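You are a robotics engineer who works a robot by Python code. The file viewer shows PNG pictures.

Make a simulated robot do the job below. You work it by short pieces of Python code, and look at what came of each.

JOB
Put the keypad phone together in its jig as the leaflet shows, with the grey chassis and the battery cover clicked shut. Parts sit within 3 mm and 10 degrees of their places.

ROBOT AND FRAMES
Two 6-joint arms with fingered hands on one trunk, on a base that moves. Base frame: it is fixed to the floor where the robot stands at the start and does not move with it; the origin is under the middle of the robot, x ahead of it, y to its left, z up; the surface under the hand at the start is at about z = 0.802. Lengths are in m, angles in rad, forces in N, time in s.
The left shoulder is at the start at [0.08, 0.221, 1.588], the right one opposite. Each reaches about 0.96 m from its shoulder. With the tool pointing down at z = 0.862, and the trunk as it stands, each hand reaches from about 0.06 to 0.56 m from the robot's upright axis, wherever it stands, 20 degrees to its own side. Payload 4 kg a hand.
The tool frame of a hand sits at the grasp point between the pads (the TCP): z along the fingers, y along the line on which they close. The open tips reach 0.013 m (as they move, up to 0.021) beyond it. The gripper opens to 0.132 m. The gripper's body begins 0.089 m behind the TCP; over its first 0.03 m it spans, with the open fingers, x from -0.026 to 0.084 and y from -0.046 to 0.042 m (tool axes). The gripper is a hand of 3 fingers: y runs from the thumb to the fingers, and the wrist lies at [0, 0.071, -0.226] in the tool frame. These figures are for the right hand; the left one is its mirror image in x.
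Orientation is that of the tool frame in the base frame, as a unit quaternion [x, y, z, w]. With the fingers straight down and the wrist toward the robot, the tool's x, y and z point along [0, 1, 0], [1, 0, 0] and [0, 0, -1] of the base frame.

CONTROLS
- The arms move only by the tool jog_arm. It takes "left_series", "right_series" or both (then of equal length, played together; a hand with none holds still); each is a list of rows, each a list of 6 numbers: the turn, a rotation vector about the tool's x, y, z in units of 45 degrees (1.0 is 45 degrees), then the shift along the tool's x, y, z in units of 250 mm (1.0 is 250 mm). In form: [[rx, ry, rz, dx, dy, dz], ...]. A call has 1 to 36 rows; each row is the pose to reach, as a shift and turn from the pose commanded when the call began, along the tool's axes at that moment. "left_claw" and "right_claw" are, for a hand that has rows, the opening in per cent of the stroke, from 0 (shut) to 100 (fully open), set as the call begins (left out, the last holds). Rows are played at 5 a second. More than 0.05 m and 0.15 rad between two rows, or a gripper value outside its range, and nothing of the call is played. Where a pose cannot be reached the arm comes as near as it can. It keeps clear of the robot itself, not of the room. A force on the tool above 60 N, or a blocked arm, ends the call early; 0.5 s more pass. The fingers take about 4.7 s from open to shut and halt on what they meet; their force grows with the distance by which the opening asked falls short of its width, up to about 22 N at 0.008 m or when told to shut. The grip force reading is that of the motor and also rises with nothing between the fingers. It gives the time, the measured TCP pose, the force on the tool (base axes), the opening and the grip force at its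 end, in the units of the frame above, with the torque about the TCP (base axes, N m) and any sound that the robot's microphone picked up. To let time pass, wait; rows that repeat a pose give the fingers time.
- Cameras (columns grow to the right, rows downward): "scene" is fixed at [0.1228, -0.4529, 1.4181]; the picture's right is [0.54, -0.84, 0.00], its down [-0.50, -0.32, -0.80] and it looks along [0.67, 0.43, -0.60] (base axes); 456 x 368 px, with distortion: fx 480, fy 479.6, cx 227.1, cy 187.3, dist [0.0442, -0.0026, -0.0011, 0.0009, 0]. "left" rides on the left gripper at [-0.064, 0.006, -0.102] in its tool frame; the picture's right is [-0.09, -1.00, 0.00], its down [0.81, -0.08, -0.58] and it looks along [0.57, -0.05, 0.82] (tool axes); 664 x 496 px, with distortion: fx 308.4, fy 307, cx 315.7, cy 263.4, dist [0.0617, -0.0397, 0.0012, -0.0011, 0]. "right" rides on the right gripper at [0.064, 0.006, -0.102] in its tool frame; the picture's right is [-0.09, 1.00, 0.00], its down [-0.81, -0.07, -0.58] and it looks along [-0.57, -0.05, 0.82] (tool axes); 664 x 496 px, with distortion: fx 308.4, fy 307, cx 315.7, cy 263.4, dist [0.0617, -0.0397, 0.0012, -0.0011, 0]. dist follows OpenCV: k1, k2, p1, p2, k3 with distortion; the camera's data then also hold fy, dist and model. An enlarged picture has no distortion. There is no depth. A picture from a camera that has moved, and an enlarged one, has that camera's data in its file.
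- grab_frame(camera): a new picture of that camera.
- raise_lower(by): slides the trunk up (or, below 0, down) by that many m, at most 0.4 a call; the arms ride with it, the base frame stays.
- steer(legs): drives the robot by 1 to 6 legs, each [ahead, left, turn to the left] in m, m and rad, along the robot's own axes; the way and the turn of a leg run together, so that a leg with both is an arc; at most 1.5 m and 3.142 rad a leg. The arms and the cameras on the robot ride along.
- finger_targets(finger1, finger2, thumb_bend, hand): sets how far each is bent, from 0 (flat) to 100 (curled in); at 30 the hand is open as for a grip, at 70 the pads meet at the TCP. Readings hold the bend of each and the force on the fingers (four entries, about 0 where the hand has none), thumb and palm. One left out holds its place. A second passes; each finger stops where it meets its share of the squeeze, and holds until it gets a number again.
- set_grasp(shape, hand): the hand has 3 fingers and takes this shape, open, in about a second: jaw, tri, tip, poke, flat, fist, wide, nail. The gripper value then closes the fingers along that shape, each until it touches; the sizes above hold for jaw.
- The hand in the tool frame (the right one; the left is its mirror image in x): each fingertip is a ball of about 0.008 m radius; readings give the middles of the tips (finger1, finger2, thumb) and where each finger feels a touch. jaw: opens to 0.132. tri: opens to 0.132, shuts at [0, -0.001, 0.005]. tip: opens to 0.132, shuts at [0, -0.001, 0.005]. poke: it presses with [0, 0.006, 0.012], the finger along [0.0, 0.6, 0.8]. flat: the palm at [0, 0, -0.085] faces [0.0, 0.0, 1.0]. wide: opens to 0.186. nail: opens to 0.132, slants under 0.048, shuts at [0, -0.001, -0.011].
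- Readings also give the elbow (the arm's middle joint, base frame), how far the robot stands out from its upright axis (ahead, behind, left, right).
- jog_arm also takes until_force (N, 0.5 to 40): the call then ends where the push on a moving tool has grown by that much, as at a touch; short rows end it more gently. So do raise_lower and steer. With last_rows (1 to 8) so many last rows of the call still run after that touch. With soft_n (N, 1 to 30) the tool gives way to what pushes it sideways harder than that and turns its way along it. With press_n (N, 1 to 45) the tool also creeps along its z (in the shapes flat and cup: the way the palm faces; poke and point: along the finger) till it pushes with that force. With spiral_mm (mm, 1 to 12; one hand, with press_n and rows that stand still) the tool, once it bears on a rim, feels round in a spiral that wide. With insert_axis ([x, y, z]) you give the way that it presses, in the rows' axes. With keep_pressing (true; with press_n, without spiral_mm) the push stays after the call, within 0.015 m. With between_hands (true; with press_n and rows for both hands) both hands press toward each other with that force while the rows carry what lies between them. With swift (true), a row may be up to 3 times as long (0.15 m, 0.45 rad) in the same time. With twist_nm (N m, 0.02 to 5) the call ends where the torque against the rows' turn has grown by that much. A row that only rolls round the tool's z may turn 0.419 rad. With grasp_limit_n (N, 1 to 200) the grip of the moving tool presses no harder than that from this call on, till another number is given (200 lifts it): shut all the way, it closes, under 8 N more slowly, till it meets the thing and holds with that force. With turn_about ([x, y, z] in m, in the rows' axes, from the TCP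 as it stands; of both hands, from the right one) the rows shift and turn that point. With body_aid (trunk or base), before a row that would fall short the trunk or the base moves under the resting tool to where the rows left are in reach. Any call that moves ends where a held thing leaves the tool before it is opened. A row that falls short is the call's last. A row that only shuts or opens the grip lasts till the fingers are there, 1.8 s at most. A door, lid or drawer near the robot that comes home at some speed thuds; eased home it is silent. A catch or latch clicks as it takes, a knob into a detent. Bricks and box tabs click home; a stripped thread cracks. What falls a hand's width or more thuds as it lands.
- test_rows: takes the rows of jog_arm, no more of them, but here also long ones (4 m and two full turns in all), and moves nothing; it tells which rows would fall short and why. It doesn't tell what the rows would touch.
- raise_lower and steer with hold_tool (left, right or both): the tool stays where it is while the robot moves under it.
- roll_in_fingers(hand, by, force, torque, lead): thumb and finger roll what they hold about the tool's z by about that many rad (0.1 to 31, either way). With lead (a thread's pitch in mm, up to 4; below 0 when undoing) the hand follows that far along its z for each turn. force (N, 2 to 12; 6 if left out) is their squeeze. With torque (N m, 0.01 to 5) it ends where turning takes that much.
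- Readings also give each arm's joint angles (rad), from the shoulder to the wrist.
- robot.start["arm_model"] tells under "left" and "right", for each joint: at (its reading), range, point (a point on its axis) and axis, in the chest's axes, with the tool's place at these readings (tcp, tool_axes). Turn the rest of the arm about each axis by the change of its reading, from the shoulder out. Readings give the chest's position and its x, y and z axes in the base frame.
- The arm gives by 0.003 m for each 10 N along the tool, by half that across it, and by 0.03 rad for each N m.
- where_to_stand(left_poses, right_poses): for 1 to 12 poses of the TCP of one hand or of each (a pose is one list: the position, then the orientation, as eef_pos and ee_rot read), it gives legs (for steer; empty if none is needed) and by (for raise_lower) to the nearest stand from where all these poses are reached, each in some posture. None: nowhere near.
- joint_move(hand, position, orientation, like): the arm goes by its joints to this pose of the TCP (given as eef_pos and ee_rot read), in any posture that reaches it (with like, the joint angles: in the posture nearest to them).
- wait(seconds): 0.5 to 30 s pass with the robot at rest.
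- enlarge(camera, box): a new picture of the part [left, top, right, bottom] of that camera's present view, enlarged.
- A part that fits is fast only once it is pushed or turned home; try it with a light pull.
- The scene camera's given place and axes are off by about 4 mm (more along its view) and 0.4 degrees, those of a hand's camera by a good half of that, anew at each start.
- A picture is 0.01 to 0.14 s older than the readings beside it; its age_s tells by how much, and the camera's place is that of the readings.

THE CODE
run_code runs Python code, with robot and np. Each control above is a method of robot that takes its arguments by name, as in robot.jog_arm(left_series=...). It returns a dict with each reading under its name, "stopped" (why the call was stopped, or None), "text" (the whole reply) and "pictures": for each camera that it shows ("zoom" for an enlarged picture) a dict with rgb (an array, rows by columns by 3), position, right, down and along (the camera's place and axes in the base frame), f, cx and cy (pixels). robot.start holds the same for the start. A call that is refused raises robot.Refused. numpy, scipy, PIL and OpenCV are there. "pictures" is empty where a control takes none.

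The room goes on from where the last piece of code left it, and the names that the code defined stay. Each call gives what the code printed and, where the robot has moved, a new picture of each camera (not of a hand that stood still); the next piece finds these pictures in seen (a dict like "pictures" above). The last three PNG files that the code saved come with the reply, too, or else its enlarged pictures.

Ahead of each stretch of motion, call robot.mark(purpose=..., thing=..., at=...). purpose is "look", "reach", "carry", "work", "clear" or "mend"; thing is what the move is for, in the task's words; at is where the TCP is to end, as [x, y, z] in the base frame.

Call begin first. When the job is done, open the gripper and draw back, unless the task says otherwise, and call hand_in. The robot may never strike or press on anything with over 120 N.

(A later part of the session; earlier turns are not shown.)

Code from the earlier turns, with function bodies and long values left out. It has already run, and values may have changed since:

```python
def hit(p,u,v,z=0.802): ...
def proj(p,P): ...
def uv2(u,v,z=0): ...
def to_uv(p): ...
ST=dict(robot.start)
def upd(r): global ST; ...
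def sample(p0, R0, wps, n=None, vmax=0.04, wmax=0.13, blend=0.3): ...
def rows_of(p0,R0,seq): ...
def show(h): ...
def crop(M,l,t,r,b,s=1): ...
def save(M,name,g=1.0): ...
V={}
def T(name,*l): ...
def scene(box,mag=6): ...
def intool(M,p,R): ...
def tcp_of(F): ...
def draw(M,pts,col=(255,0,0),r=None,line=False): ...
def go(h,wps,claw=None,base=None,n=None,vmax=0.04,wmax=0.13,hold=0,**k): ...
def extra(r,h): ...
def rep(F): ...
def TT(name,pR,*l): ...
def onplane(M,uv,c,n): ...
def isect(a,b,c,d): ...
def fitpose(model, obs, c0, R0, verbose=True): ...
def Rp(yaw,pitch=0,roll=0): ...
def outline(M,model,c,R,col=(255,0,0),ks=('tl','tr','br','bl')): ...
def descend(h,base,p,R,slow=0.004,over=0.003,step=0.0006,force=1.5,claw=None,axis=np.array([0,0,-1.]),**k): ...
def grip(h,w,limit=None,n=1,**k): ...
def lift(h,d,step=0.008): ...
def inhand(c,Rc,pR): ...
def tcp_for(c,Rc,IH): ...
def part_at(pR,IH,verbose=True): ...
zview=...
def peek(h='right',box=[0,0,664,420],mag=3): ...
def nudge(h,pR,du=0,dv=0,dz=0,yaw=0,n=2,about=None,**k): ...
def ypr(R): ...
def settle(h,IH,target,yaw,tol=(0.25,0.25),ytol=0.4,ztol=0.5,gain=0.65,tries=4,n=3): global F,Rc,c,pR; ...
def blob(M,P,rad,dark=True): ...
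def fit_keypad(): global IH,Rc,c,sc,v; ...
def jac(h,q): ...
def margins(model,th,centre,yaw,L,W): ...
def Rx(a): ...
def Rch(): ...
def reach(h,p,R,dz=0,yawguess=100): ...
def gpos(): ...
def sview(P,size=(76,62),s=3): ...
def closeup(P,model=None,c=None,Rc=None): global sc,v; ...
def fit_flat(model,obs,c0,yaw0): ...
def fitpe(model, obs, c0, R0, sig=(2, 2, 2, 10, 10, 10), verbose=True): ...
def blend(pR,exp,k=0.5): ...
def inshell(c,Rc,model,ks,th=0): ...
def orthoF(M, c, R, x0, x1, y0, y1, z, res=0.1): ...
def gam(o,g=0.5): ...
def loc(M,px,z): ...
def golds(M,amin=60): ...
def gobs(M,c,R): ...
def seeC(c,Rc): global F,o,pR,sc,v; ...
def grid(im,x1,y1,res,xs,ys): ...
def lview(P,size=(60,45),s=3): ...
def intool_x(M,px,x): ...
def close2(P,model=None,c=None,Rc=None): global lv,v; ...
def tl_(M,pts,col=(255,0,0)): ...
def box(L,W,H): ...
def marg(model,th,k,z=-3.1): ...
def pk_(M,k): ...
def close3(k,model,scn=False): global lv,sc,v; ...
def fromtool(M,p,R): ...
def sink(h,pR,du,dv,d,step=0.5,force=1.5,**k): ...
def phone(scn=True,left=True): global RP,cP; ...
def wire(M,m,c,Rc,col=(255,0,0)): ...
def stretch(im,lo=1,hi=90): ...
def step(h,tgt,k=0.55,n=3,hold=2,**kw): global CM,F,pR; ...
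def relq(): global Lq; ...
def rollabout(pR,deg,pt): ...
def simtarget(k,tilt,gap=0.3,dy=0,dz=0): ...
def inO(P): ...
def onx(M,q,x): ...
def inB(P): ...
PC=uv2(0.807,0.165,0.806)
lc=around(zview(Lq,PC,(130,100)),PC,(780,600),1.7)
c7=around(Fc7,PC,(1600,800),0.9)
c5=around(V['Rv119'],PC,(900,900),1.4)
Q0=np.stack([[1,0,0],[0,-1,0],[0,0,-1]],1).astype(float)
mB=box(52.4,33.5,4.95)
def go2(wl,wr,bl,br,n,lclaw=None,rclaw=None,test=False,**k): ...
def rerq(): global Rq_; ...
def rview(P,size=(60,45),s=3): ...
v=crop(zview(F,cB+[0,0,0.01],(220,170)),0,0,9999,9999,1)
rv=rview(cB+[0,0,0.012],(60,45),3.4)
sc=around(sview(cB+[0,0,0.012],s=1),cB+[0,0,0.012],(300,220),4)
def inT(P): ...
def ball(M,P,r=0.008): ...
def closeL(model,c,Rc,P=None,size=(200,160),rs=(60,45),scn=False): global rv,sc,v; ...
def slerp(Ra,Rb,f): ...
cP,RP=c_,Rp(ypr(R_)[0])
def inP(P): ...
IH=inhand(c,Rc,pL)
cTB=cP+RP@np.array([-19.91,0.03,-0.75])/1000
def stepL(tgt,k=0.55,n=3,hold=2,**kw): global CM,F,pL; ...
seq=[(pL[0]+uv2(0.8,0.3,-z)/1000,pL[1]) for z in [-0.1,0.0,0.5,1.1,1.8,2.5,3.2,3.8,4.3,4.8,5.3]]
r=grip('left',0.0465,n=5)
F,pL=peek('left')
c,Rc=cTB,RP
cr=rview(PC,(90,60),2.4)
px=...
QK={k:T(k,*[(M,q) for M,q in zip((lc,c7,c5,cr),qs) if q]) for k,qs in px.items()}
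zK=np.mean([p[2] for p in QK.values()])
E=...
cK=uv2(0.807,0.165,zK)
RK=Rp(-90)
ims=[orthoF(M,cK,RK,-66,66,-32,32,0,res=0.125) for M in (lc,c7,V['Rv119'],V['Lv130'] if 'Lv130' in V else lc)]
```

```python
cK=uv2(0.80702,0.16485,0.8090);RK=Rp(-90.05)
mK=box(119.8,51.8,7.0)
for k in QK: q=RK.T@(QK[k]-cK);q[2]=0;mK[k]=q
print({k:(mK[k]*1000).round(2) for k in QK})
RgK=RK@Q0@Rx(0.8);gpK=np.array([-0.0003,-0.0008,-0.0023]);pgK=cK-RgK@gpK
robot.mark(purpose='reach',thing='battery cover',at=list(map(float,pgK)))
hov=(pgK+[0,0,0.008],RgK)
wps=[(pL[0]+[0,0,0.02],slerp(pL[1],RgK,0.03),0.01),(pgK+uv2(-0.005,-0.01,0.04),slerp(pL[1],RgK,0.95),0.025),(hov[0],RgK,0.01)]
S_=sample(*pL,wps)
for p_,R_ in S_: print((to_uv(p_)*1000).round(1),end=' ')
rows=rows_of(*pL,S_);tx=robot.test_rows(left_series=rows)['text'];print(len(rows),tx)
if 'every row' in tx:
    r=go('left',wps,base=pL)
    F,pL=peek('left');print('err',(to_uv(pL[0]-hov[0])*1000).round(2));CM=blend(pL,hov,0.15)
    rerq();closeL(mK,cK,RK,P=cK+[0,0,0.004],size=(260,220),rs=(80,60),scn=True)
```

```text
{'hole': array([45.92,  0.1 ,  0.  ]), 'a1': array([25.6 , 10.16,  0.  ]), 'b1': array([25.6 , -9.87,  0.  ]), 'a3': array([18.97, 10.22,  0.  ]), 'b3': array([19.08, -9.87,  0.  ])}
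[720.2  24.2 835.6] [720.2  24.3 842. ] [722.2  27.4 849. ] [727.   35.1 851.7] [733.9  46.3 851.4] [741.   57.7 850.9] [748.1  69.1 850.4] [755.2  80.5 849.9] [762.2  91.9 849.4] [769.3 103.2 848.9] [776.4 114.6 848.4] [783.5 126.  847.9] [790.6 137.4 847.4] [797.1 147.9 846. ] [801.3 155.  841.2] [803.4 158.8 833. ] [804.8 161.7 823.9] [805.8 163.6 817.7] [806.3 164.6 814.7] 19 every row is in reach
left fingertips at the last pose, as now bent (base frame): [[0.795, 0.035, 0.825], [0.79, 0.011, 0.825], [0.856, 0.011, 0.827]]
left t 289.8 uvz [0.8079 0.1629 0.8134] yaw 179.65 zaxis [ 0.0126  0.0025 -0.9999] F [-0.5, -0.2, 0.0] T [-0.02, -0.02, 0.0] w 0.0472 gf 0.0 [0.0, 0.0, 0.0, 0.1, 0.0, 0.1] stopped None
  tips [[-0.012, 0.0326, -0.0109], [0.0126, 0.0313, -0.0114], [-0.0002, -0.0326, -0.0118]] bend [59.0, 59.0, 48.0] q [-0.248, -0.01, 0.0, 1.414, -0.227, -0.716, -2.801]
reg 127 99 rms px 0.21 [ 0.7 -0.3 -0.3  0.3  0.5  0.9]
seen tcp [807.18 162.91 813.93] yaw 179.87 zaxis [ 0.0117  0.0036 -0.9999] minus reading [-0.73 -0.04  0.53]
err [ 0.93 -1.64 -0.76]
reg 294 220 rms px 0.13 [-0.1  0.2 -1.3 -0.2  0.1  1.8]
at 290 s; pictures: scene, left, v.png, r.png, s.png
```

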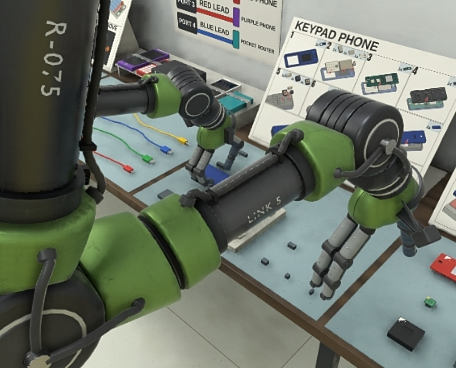

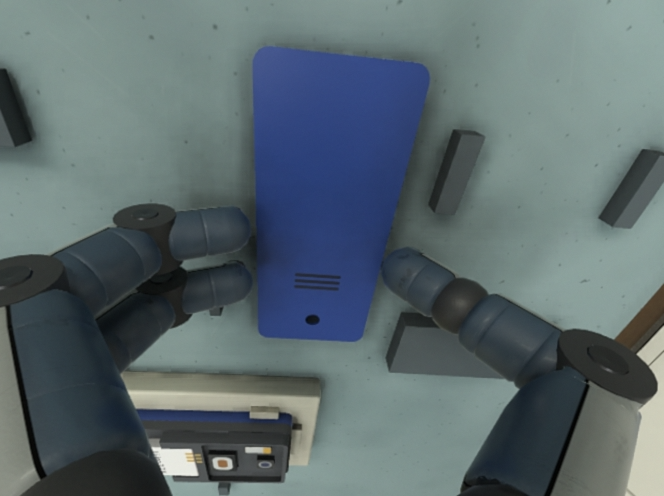

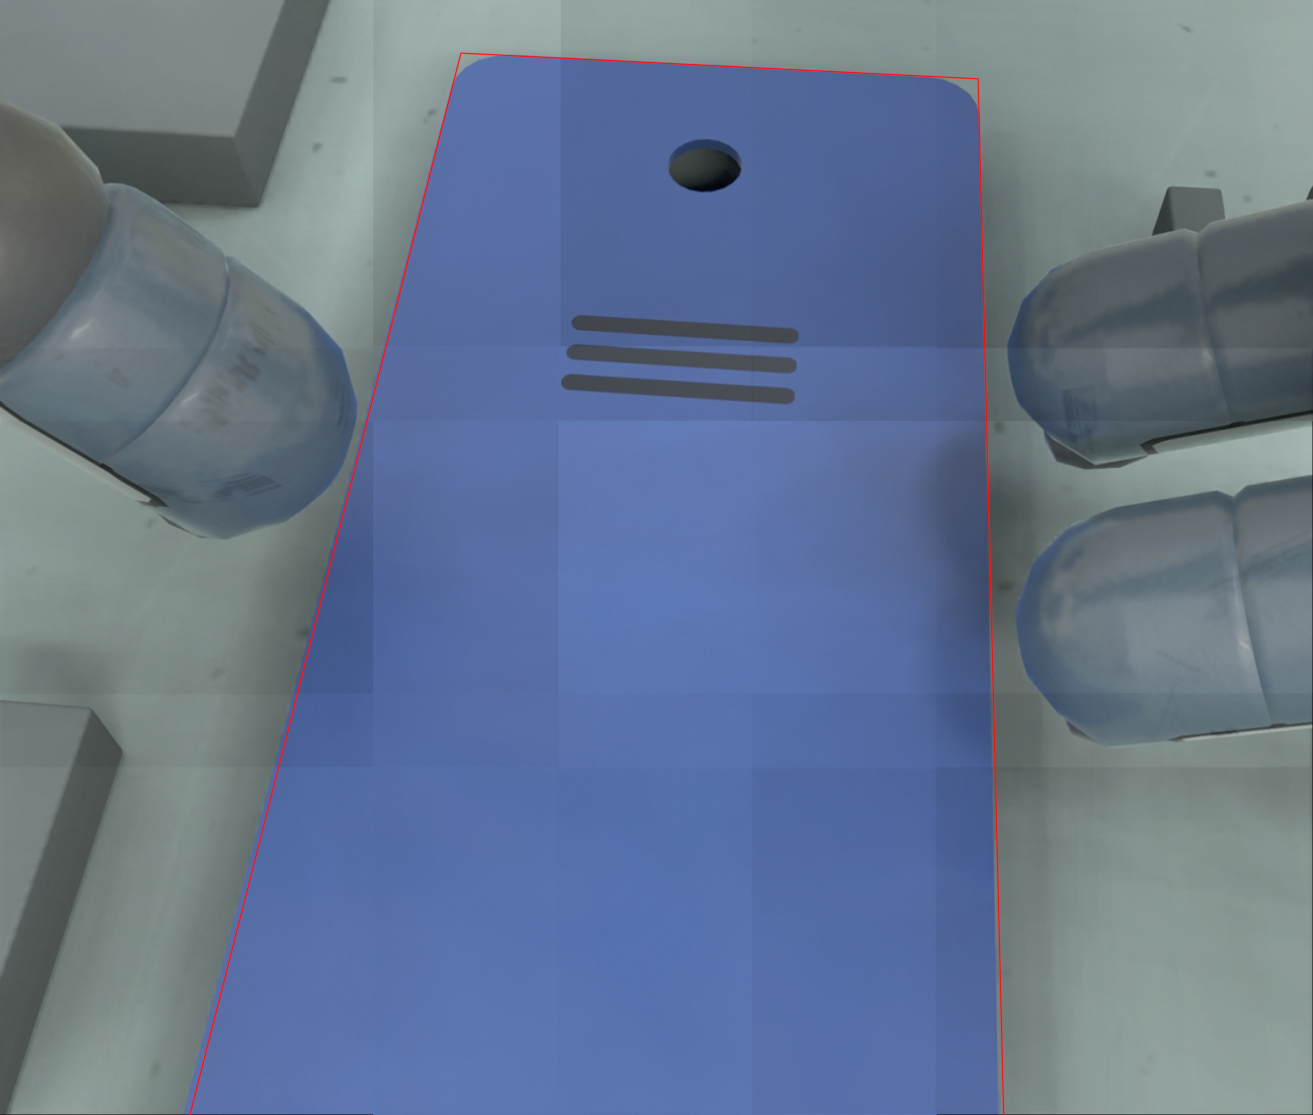

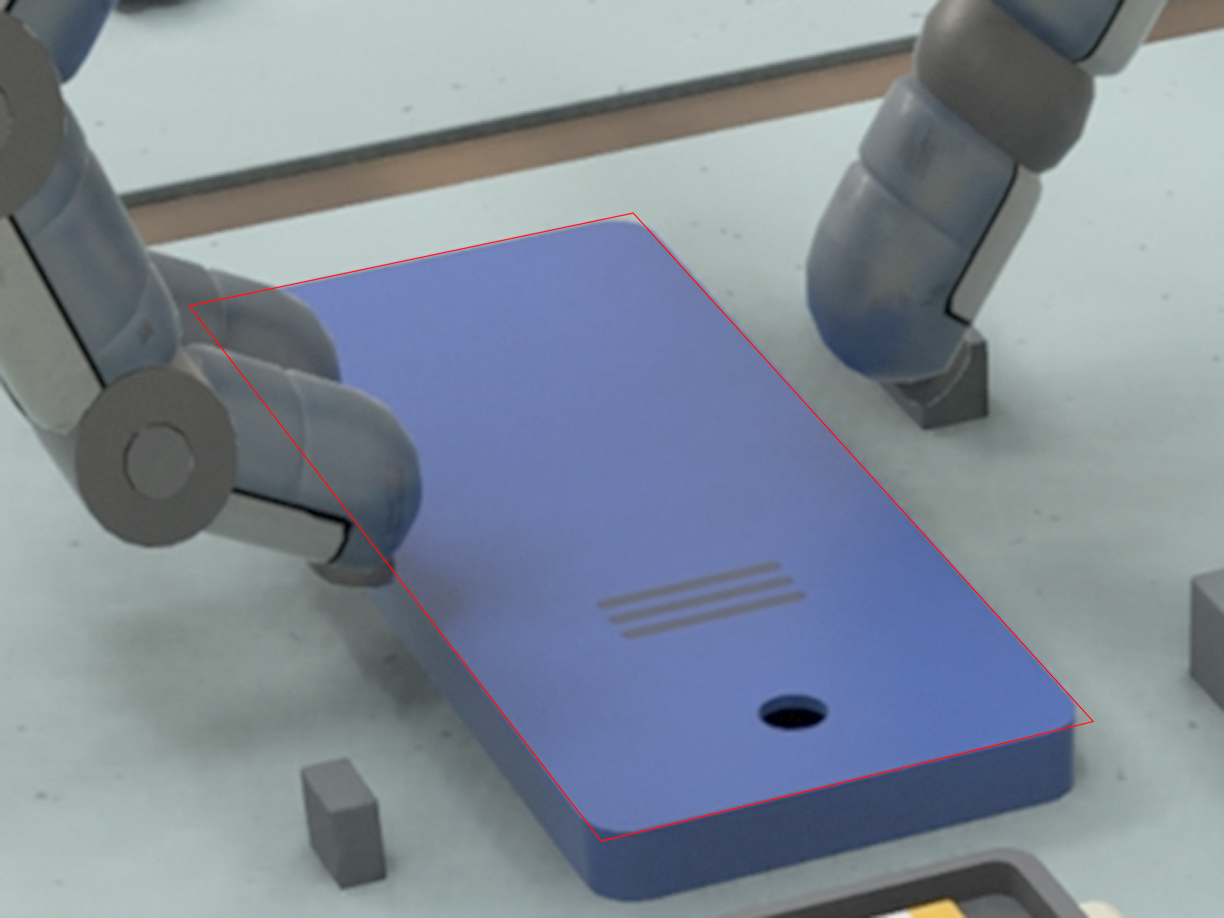

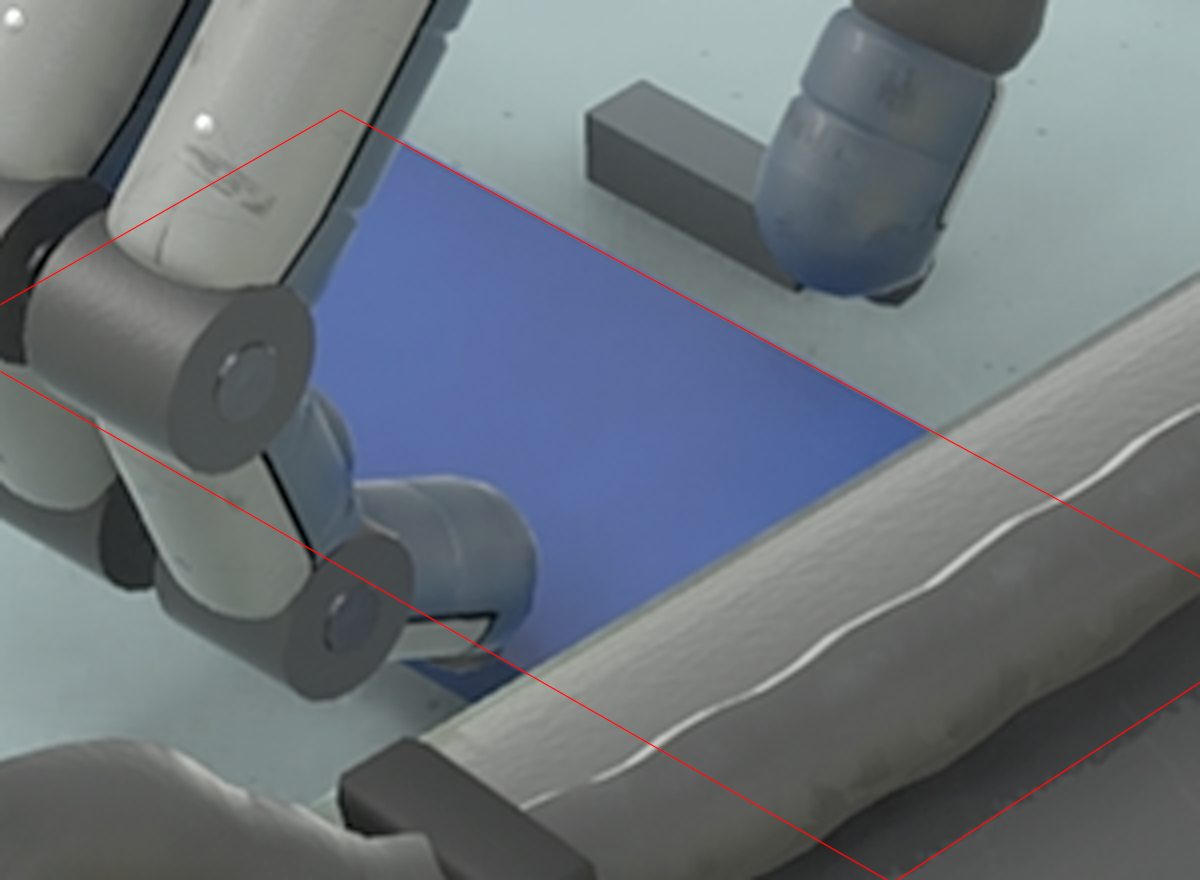

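```python
rt=intool(rv,*pL);st=intool(sc,*pL);vt=intool(v,*pL)
print('thumb nail',onx(rt,(920,408),3.5),onx(st,(893,306),3.5),'f2 nail',onx(rt,(388,583),14.7),onx(vt,(1057,462),8.1))
print('balls',inT(T('t',(v,(243,420)),(rv,(888,285)),(sc,(846,204)))),inT(T('f',(v,(1116,355)),(rv,(338,488)),(sc,(446,570)))))
r=go('left',[(pgK+[0,0,0.003],RgK,0.004),(pgK,RgK,0.002)],base=CM,hold=2,until_force=2.5)
F,pL=peek('left');print('cover in tool',inT(cK),[inT(cK+RK@np.array([x,y,0])/1000) for x,y in((0,25.9),(12,-25.9),(-12,-25.9))])
closeL(mK,cK,RK,P=cK,size=(260,220),rs=(80,60))
```

```text
thumb nail [  3.5 -31.6  -0.1] [  3.5 -32.5   0.1] f2 nail [14.7 30.8 -1.2] [ 8.1 30.5 -1.2]
t [836.86 162.82 825.06] res [5.9, 2.4, 2.0] 
f [773.4  151.05 823.32] res [3.8, 2.8, 2.8] 
balls [ -0.02 -29.81 -10.79] [11.9  33.64 -9.83]
left t 291.4 uvz [0.8077 0.164  0.8059] yaw 179.81 zaxis [ 0.0189 -0.0054 -0.9998] F [-0.2, 0.4, -0.4] T [-0.03, 0.02, -0.03] w 0.0472 gf 0.0 [0.0, 0.0, 0.0, 0.0, 0.0, 0.0] stopped None
  tips [[-0.012, 0.0326, -0.0109], [0.0126, 0.0313, -0.0114], [-0.0002, -0.0326, -0.0118]] bend [59.0, 59.0, 48.0] q [-0.241, -0.01, 0.0, 1.393, -0.22, -0.688, -2.806]
  ! left_mean force: [0.24, 0.12, 0.0]
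  ! right_mean force: [0.63, 0.21, -0.29]
reg 108 80 rms px 0.20 [ 0.6  0.1  2.1  0.9  0.3 -0.6]
seen tcp [807.52 164.69 807.8 ] yaw 179.87 zaxis [ 0.0165 -0.0029 -0.9999] minus reading [-0.19  0.66  1.9 ]
cover in tool [-0.16  0.49 -1.21] [array([ -0.19, -25.41,  -0.78]), array([11.88, 26.36, -1.6 ]), array([-12.12,  26.4 ,  -1.67])]
at 291 s; pictures: scene, left, v.png, r.png
```

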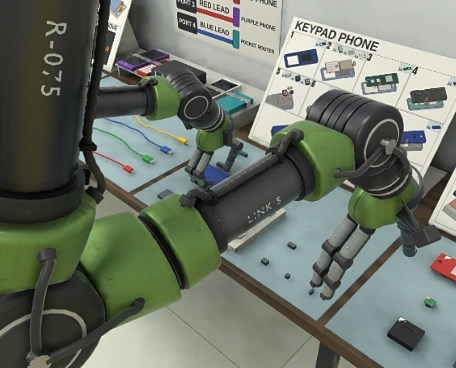

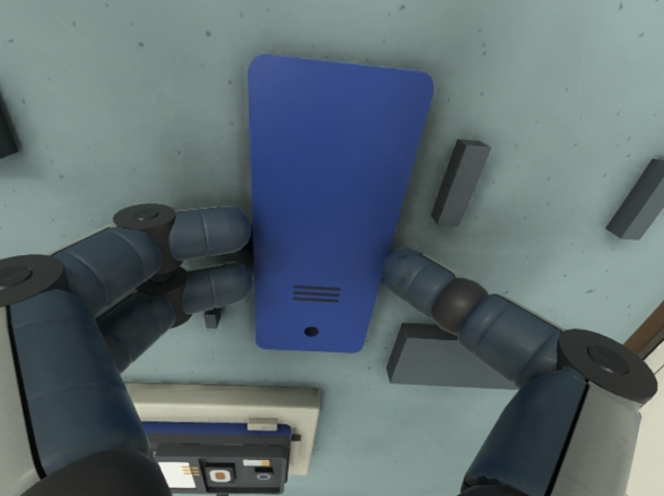

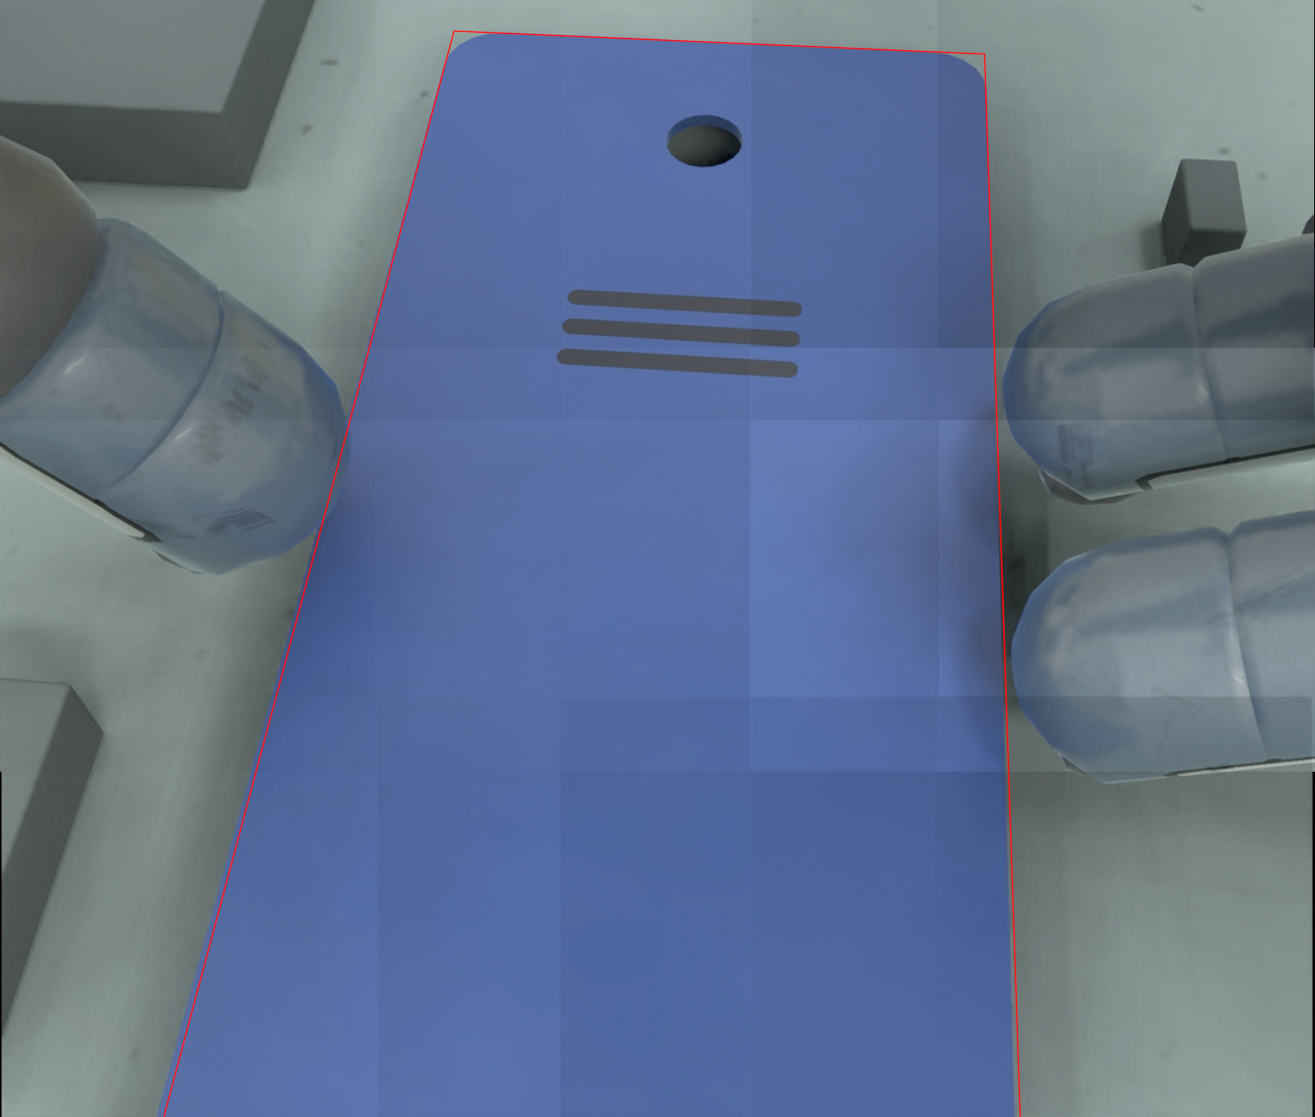

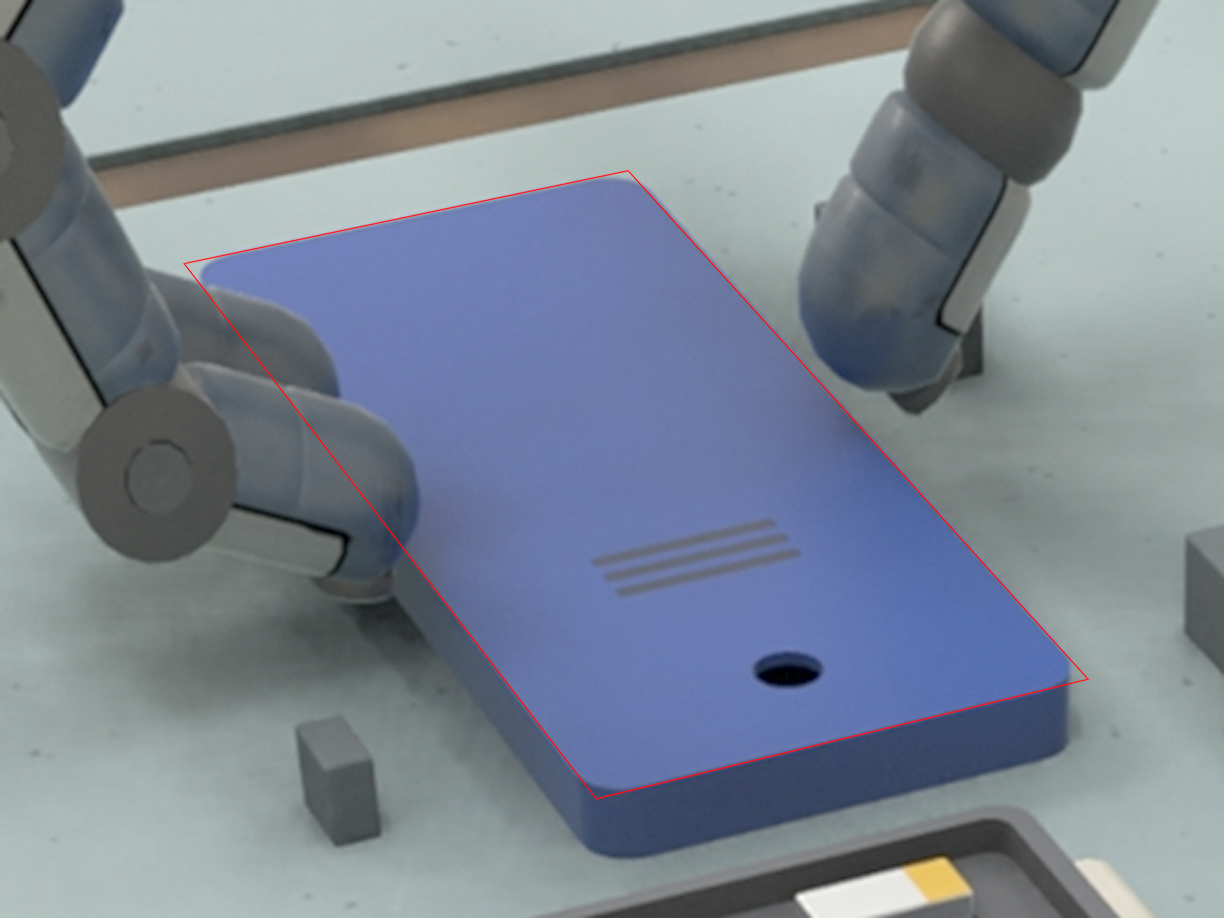

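```python
r=nudge('left',pL,du=-0.7,dz=-1.1,n=2,hold=1)
F,pL=peek('left');q=[inT(cK+RK@np.array([x,y,0])/1000) for x,y in((0,25.9),(12,-25.9),(-12,-25.9))];print('cover in tool',inT(cK),q)
if -3.5<q[1][2]<-2.2:
    r=grip('left',0,5,n=7)
    F,pL=peek('left');print('cover in tool',inT(cK))
closeL(mK,cK,RK,P=cK,size=(260,220),rs=(80,60))
v=crop(zview(F,cK+RK@np.array([-0.018,0,0]),(260,330),mag=4),0,0,9999,9999,1);save(outline(v,mK,cK,RK),'v.png',0.7)
```

```text
left t 292.0 uvz [0.806  0.1649 0.8061] yaw 179.81 zaxis [ 0.0189 -0.0054 -0.9998] F [-0.1, -0.8, -0.2] T [0.02, -0.01, 0.0] w 0.0472 gf 0.2 [0.1, 0.1, 0.0, 0.0, 0.0, 0.0] stopped None
  tips [[-0.012, 0.0326, -0.0109], [0.0126, 0.0313, -0.0114], [-0.0002, -0.0326, -0.0118]] bend [59.0, 59.0, 48.0] q [-0.241, -0.01, 0.0, 1.391, -0.22, -0.686, -2.805]
reg 102 80 rms px 0.22 [-0.8 -0.1  1.6  0.1  0.5  1.4]
seen tcp [806.85 164.59 807.24] yaw 179.86 zaxis [ 0.0167 -0.003  -0.9999] minus reading [ 0.82 -0.35  1.14]
cover in tool [-0.25 -0.2  -1.76] [array([ -0.3 , -26.09,  -1.33]), array([11.79, 25.68, -2.16]), array([-12.21,  25.72,  -2.23])]
at 292 s; pictures: scene, r.png, v.png
```

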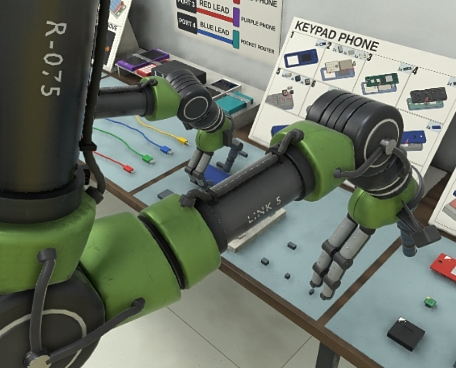

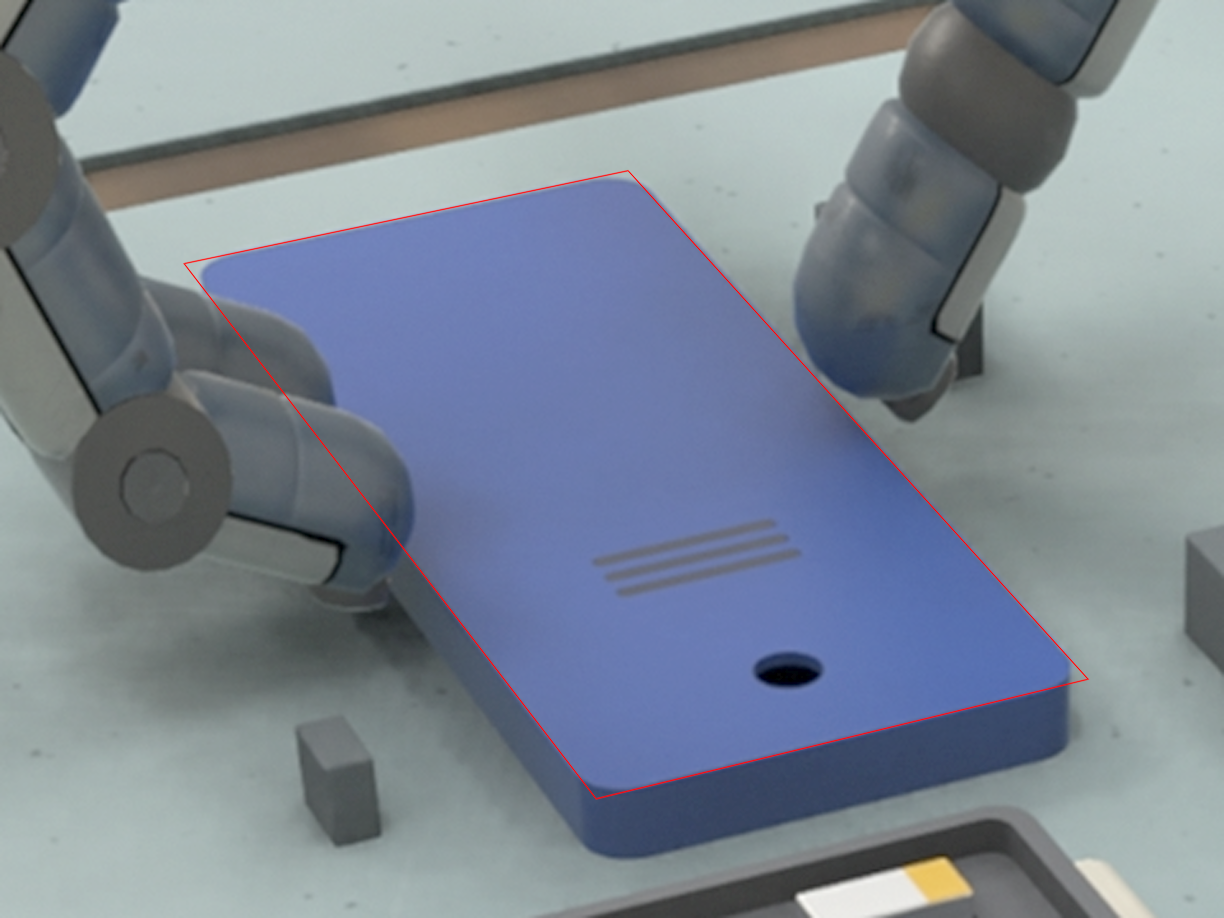

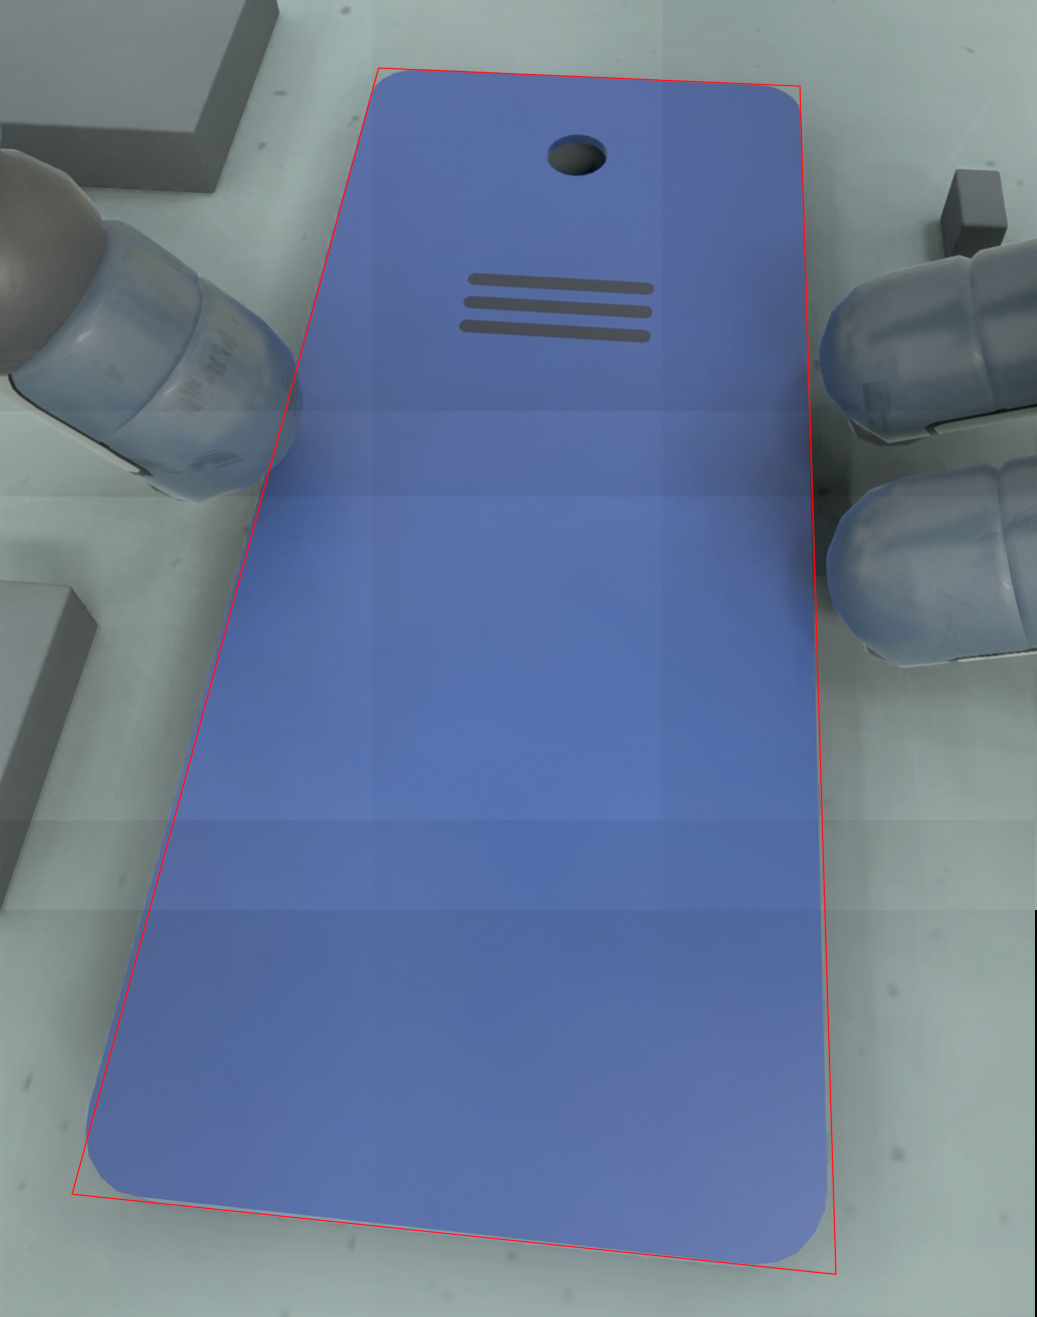

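```python
r=grip('left',0,6,n=7)
print(ST['left_finger force'] if 'left_finger force' in ST else [k for k in ST if k.startswith('left')])
F,pL=peek('left');print('cover in tool',inT(cK))
closeL(mK,cK,RK,P=cK,size=(260,220),rs=(80,60))
v=crop(zview(F,cK+RK@np.array([-0.018,0,0]),(260,330),mag=4),0,0,9999,9999,1);save(outline(v,mK,cK,RK),'v.png',0.7)
```

```text
left t 294.2 uvz [0.8057 0.1649 0.8058] yaw 179.81 zaxis [ 0.0189 -0.0054 -0.9998] F [1.2, 0.6, 0.3] T [-0.01, 0.02, 0.0] w 0.039 gf 6.2 [3.0, 3.0, 0.1, 0.0, 6.2, 0.1] stopped None
  tips [[-0.0122, 0.0278, -0.0107], [0.0125, 0.0278, -0.0109], [0.001, -0.0288, -0.0119]] bend [62.0, 62.0, 48.0] q [-0.241, -0.012, 0.0, 1.391, -0.22, -0.686, -2.805]
  ! left_mean force: [-0.22, 0.11, 0.65]
  ! left_touch: [[-0.0109, 0.0245, -0.0037], [0.0119, 0.0245, -0.0031], [0.0007, -0.0278, -0.0013]]
  ! right_mean force: [-0.16, -0.01, -0.12]
['left_eef_pos', 'left_ee_rot', 'left_force', 'left_ft_torque', 'left_gripper_width', 'left_finger_force', 'left_shape', 'left_bend', 'left_finger forces', 'left_fingertips', 'left_joint angles', 'left_elbow', "left joints allow a turn about the tool's z of", 'left_mean force', 'left_touch']
reg 107 82 rms px 0.23 [-0.9 -0.1  1.5  0.   0.5  1.4]
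seen tcp [806.51 164.54 806.87] yaw 179.86 zaxis [ 0.0163 -0.0029 -0.9999] minus reading [ 0.78 -0.35  1.07]
cover in tool [-0.3  -0.54 -2.12]
at 294 s; pictures: scene, left, r.png, v.png
```

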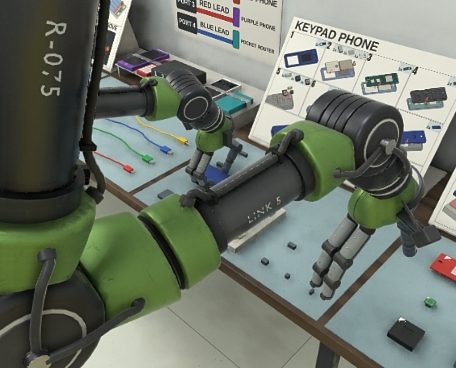

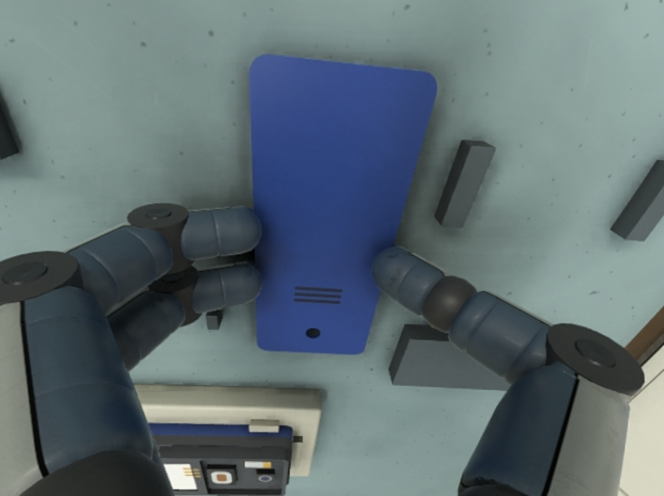

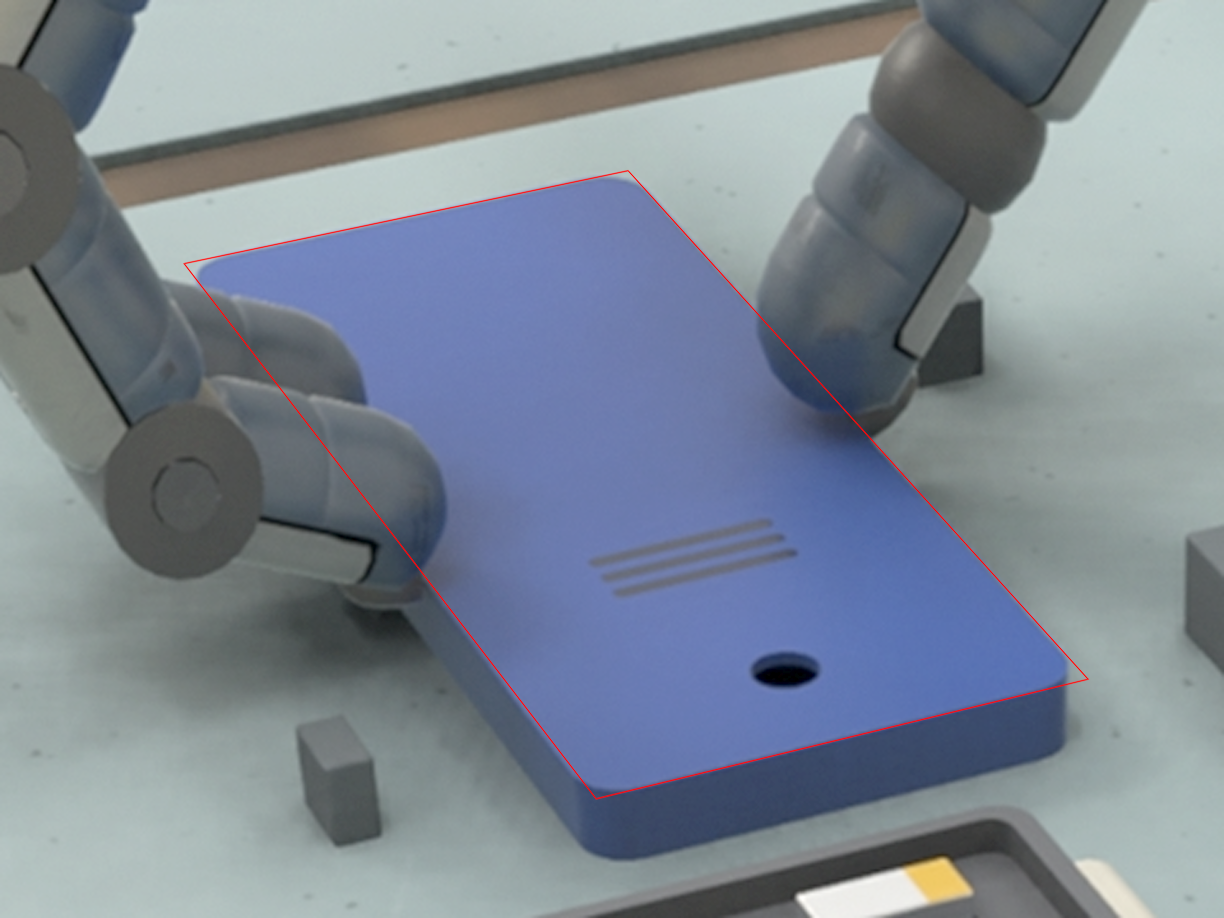

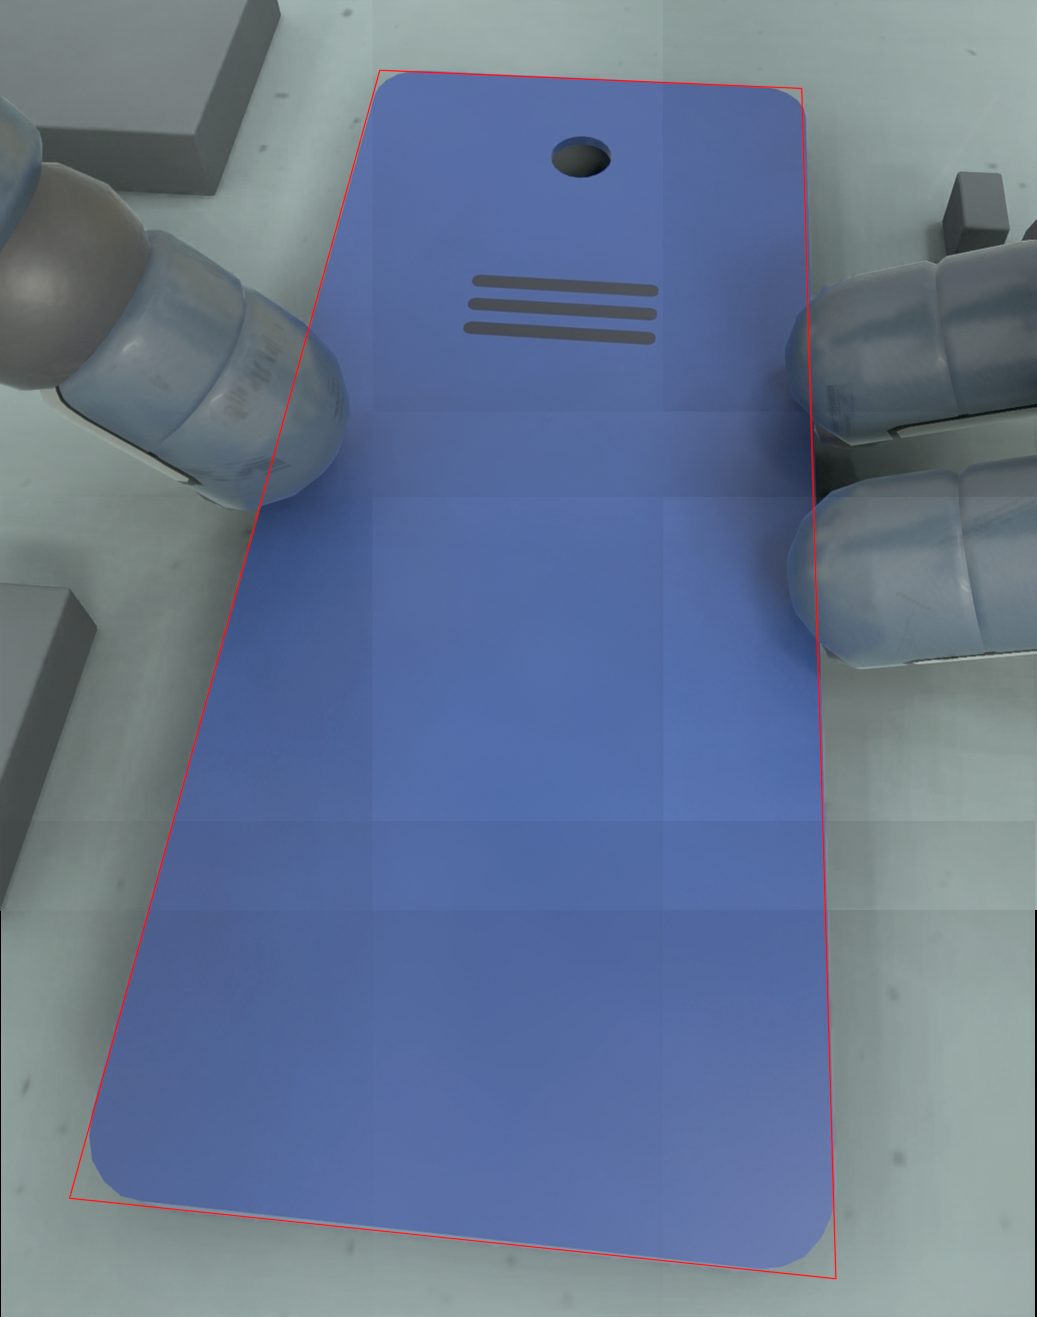

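```python
from scipy.ndimage import map_coordinates, gaussian_filter1d
def blueedge(M,model,c,R,edges,fs=(0.12,0.2,0.3,0.7,0.8,0.88),w=12,thr=0.02):
    im=M['rgb'].astype(float)+2;B=np.log(im[...,2])-np.log(im[...,1]);out=[]
    for e in edges:
        a,b=[c+R@model[k] for k in e];pa,pb=proj(M,[a,b]);t=(pb-pa)/np.linalg.norm(pb-pa);n=np.array([-t[1],t[0]])
        for f in fs:
            p=proj(M,a+f*(b-a))[0]
            if not(w+8<p[0]<B.shape[1]-w-8 and w+8<p[1]<B.shape[0]-w-8): continue
            s=np.arange(-w,w+0.01,0.25);pts=p[None,None]+s[:,None,None]*n+np.arange(-8,9)[None,:,None]*t
            D=im[...,2]-im[...,1]
            pr=map_coordinates(D,[pts[...,1],pts[...,0]],order=1).mean(1);pl=map_coordinates(B,[pts[...,1],pts[...,0]],order=1).mean(1)
            g=abs(gaussian_filter1d(pr,4,order=1));i=g.argmax()
            if 8<i<len(s)-8 and abs(pl[max(0,i-16)]-pl[min(len(s)-1,i+16)])>0.3: out.append((e,M,p+s[i]*n))
    return out
TE=[('tl','bl'),('tr','br'),('tl','tr'),('bl','br')]
ob=blueedge(v,mK,cK,RK,TE)
def inK(P): return (RK.T@(P-cK)*1000).round(2)
for e in TE: print(e,[inK(hit(v,*o[2],z=0.809))[:2] for o in ob if o[0]==e])
print(inK(hit(v,581.3,156.7,z=0.809)))
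```

```text
('tl', 'bl') [array([45.47, 25.72]), array([35.9 , 25.75]), array([23.92, 25.76]), array([-23.96,  25.92]), array([-35.93,  25.94]), array([-45.51,  25.98])]
('tr', 'br') [array([ 45.57, -26.27]), array([ 35.98, -26.23]), array([-23.94, -26.06]), array([-35.92, -26.05]), array([-45.51, -26.01])]
('tl', 'tr') [array([60.14, 19.71]), array([60.14, 15.57]), array([60.09, 10.38]), array([ 59.95, -10.36]), array([ 59.9 , -15.54]), array([ 59.9 , -19.68])]
('bl', 'br') [array([-59.67,  19.72]), array([-59.66,  15.57]), array([-59.69,  10.38]), array([-59.76, -10.37]), array([-59.79, -15.55]), array([-59.8, -19.7])]
[45.96 -0.36  0.  ]
at 294 s; pictures: none, as the robot has not moved
```

```python
mK=box(119.78,52.0,7.0)
for k,q in {'hole':(45.8,-0.03,0),'a1':(25.45,10.02,0),'b1':(25.45,-10.02,0),'a3':(18.88,10.04,0),'b3':(18.88,-10.04,0)}.items(): mK[k]=np.array(q)/1000
c,Rc=fitpe(mK,ob+[('hole',v,(581.3,156.7))],cK,RK,sig=(1,1,0.03,0.02,0.02,2));IH=inhand(c,Rc,pL);print(IH[0]*1000)
cTK=cP+[0,0,0.0013]
robot.mark(purpose='carry',thing='battery cover',at=list(map(float,tcp_for(cTK,RP,IH)[0])))
r=lift('left',0.014,step=0.006)
F,pL=peek('left');c,Rc=part_at(pL,IH)
def closeK(dz=0):
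    global v,rv
    v=crop(zview(F,c+Rc@np.array([-0.020,0,dz]),(260,350),mag=4),0,0,9999,9999,1);save(outline(v,mK,c,Rc),'v.png',0.7)
    rv=rview(c+[0,0,dz],(110,70),2);save(outline(rv,mK,c,Rc),'r.png',0.7)
closeK()
c_,R_=fitpe(mK,blueedge(v,mK,c,Rc,TE),c,Rc,sig=(1,1,0.3,0.5,0.5,2))
```

```text
fit [806.87 164.69 809.  ] ypr [-90.23   0.     0.  ] rms 0.2 max 0.5
[-0.1434 -0.3871 -2.1204]
left t 295.2 uvz [0.8056 0.1644 0.8201] yaw 179.81 zaxis [ 0.0189 -0.0054 -0.9998] F [-0.5, 0.0, -0.3] T [-0.01, -0.02, 0.0] w 0.0391 gf 6.5 [2.9, 3.0, 0.0, 0.1, 6.1, 0.0] stopped None
  tips [[-0.0122, 0.0278, -0.0107], [0.0125, 0.0278, -0.0109], [0.001, -0.0288, -0.0119]] bend [62.0, 62.0, 48.0] q [-0.244, -0.023, 0.0, 1.442, -0.213, -0.726, -2.813]
  ! left_touch: [[-0.0105, 0.0235, -0.0022], [0.0113, 0.0234, -0.0031], [0.0002, -0.028, -0.0019]]
reg 145 107 rms px 0.19 [ 0.3  0.2 -0.  -1.3  0.5  0.5]
seen tcp [806.56 163.55 820.03] yaw 179.89 zaxis [ 0.0173 -0.0032 -0.9998] minus reading [ 0.93 -0.81 -0.07]
part [806.91 163.7  822.16] ypr [-90.2   -0.02   0.06]
fit [806.8  163.71 822.06] ypr [-90.2   -0.04   0.27] rms 0.2 max 0.5
at 295 s; pictures: scene, left, v.png, r.png
```

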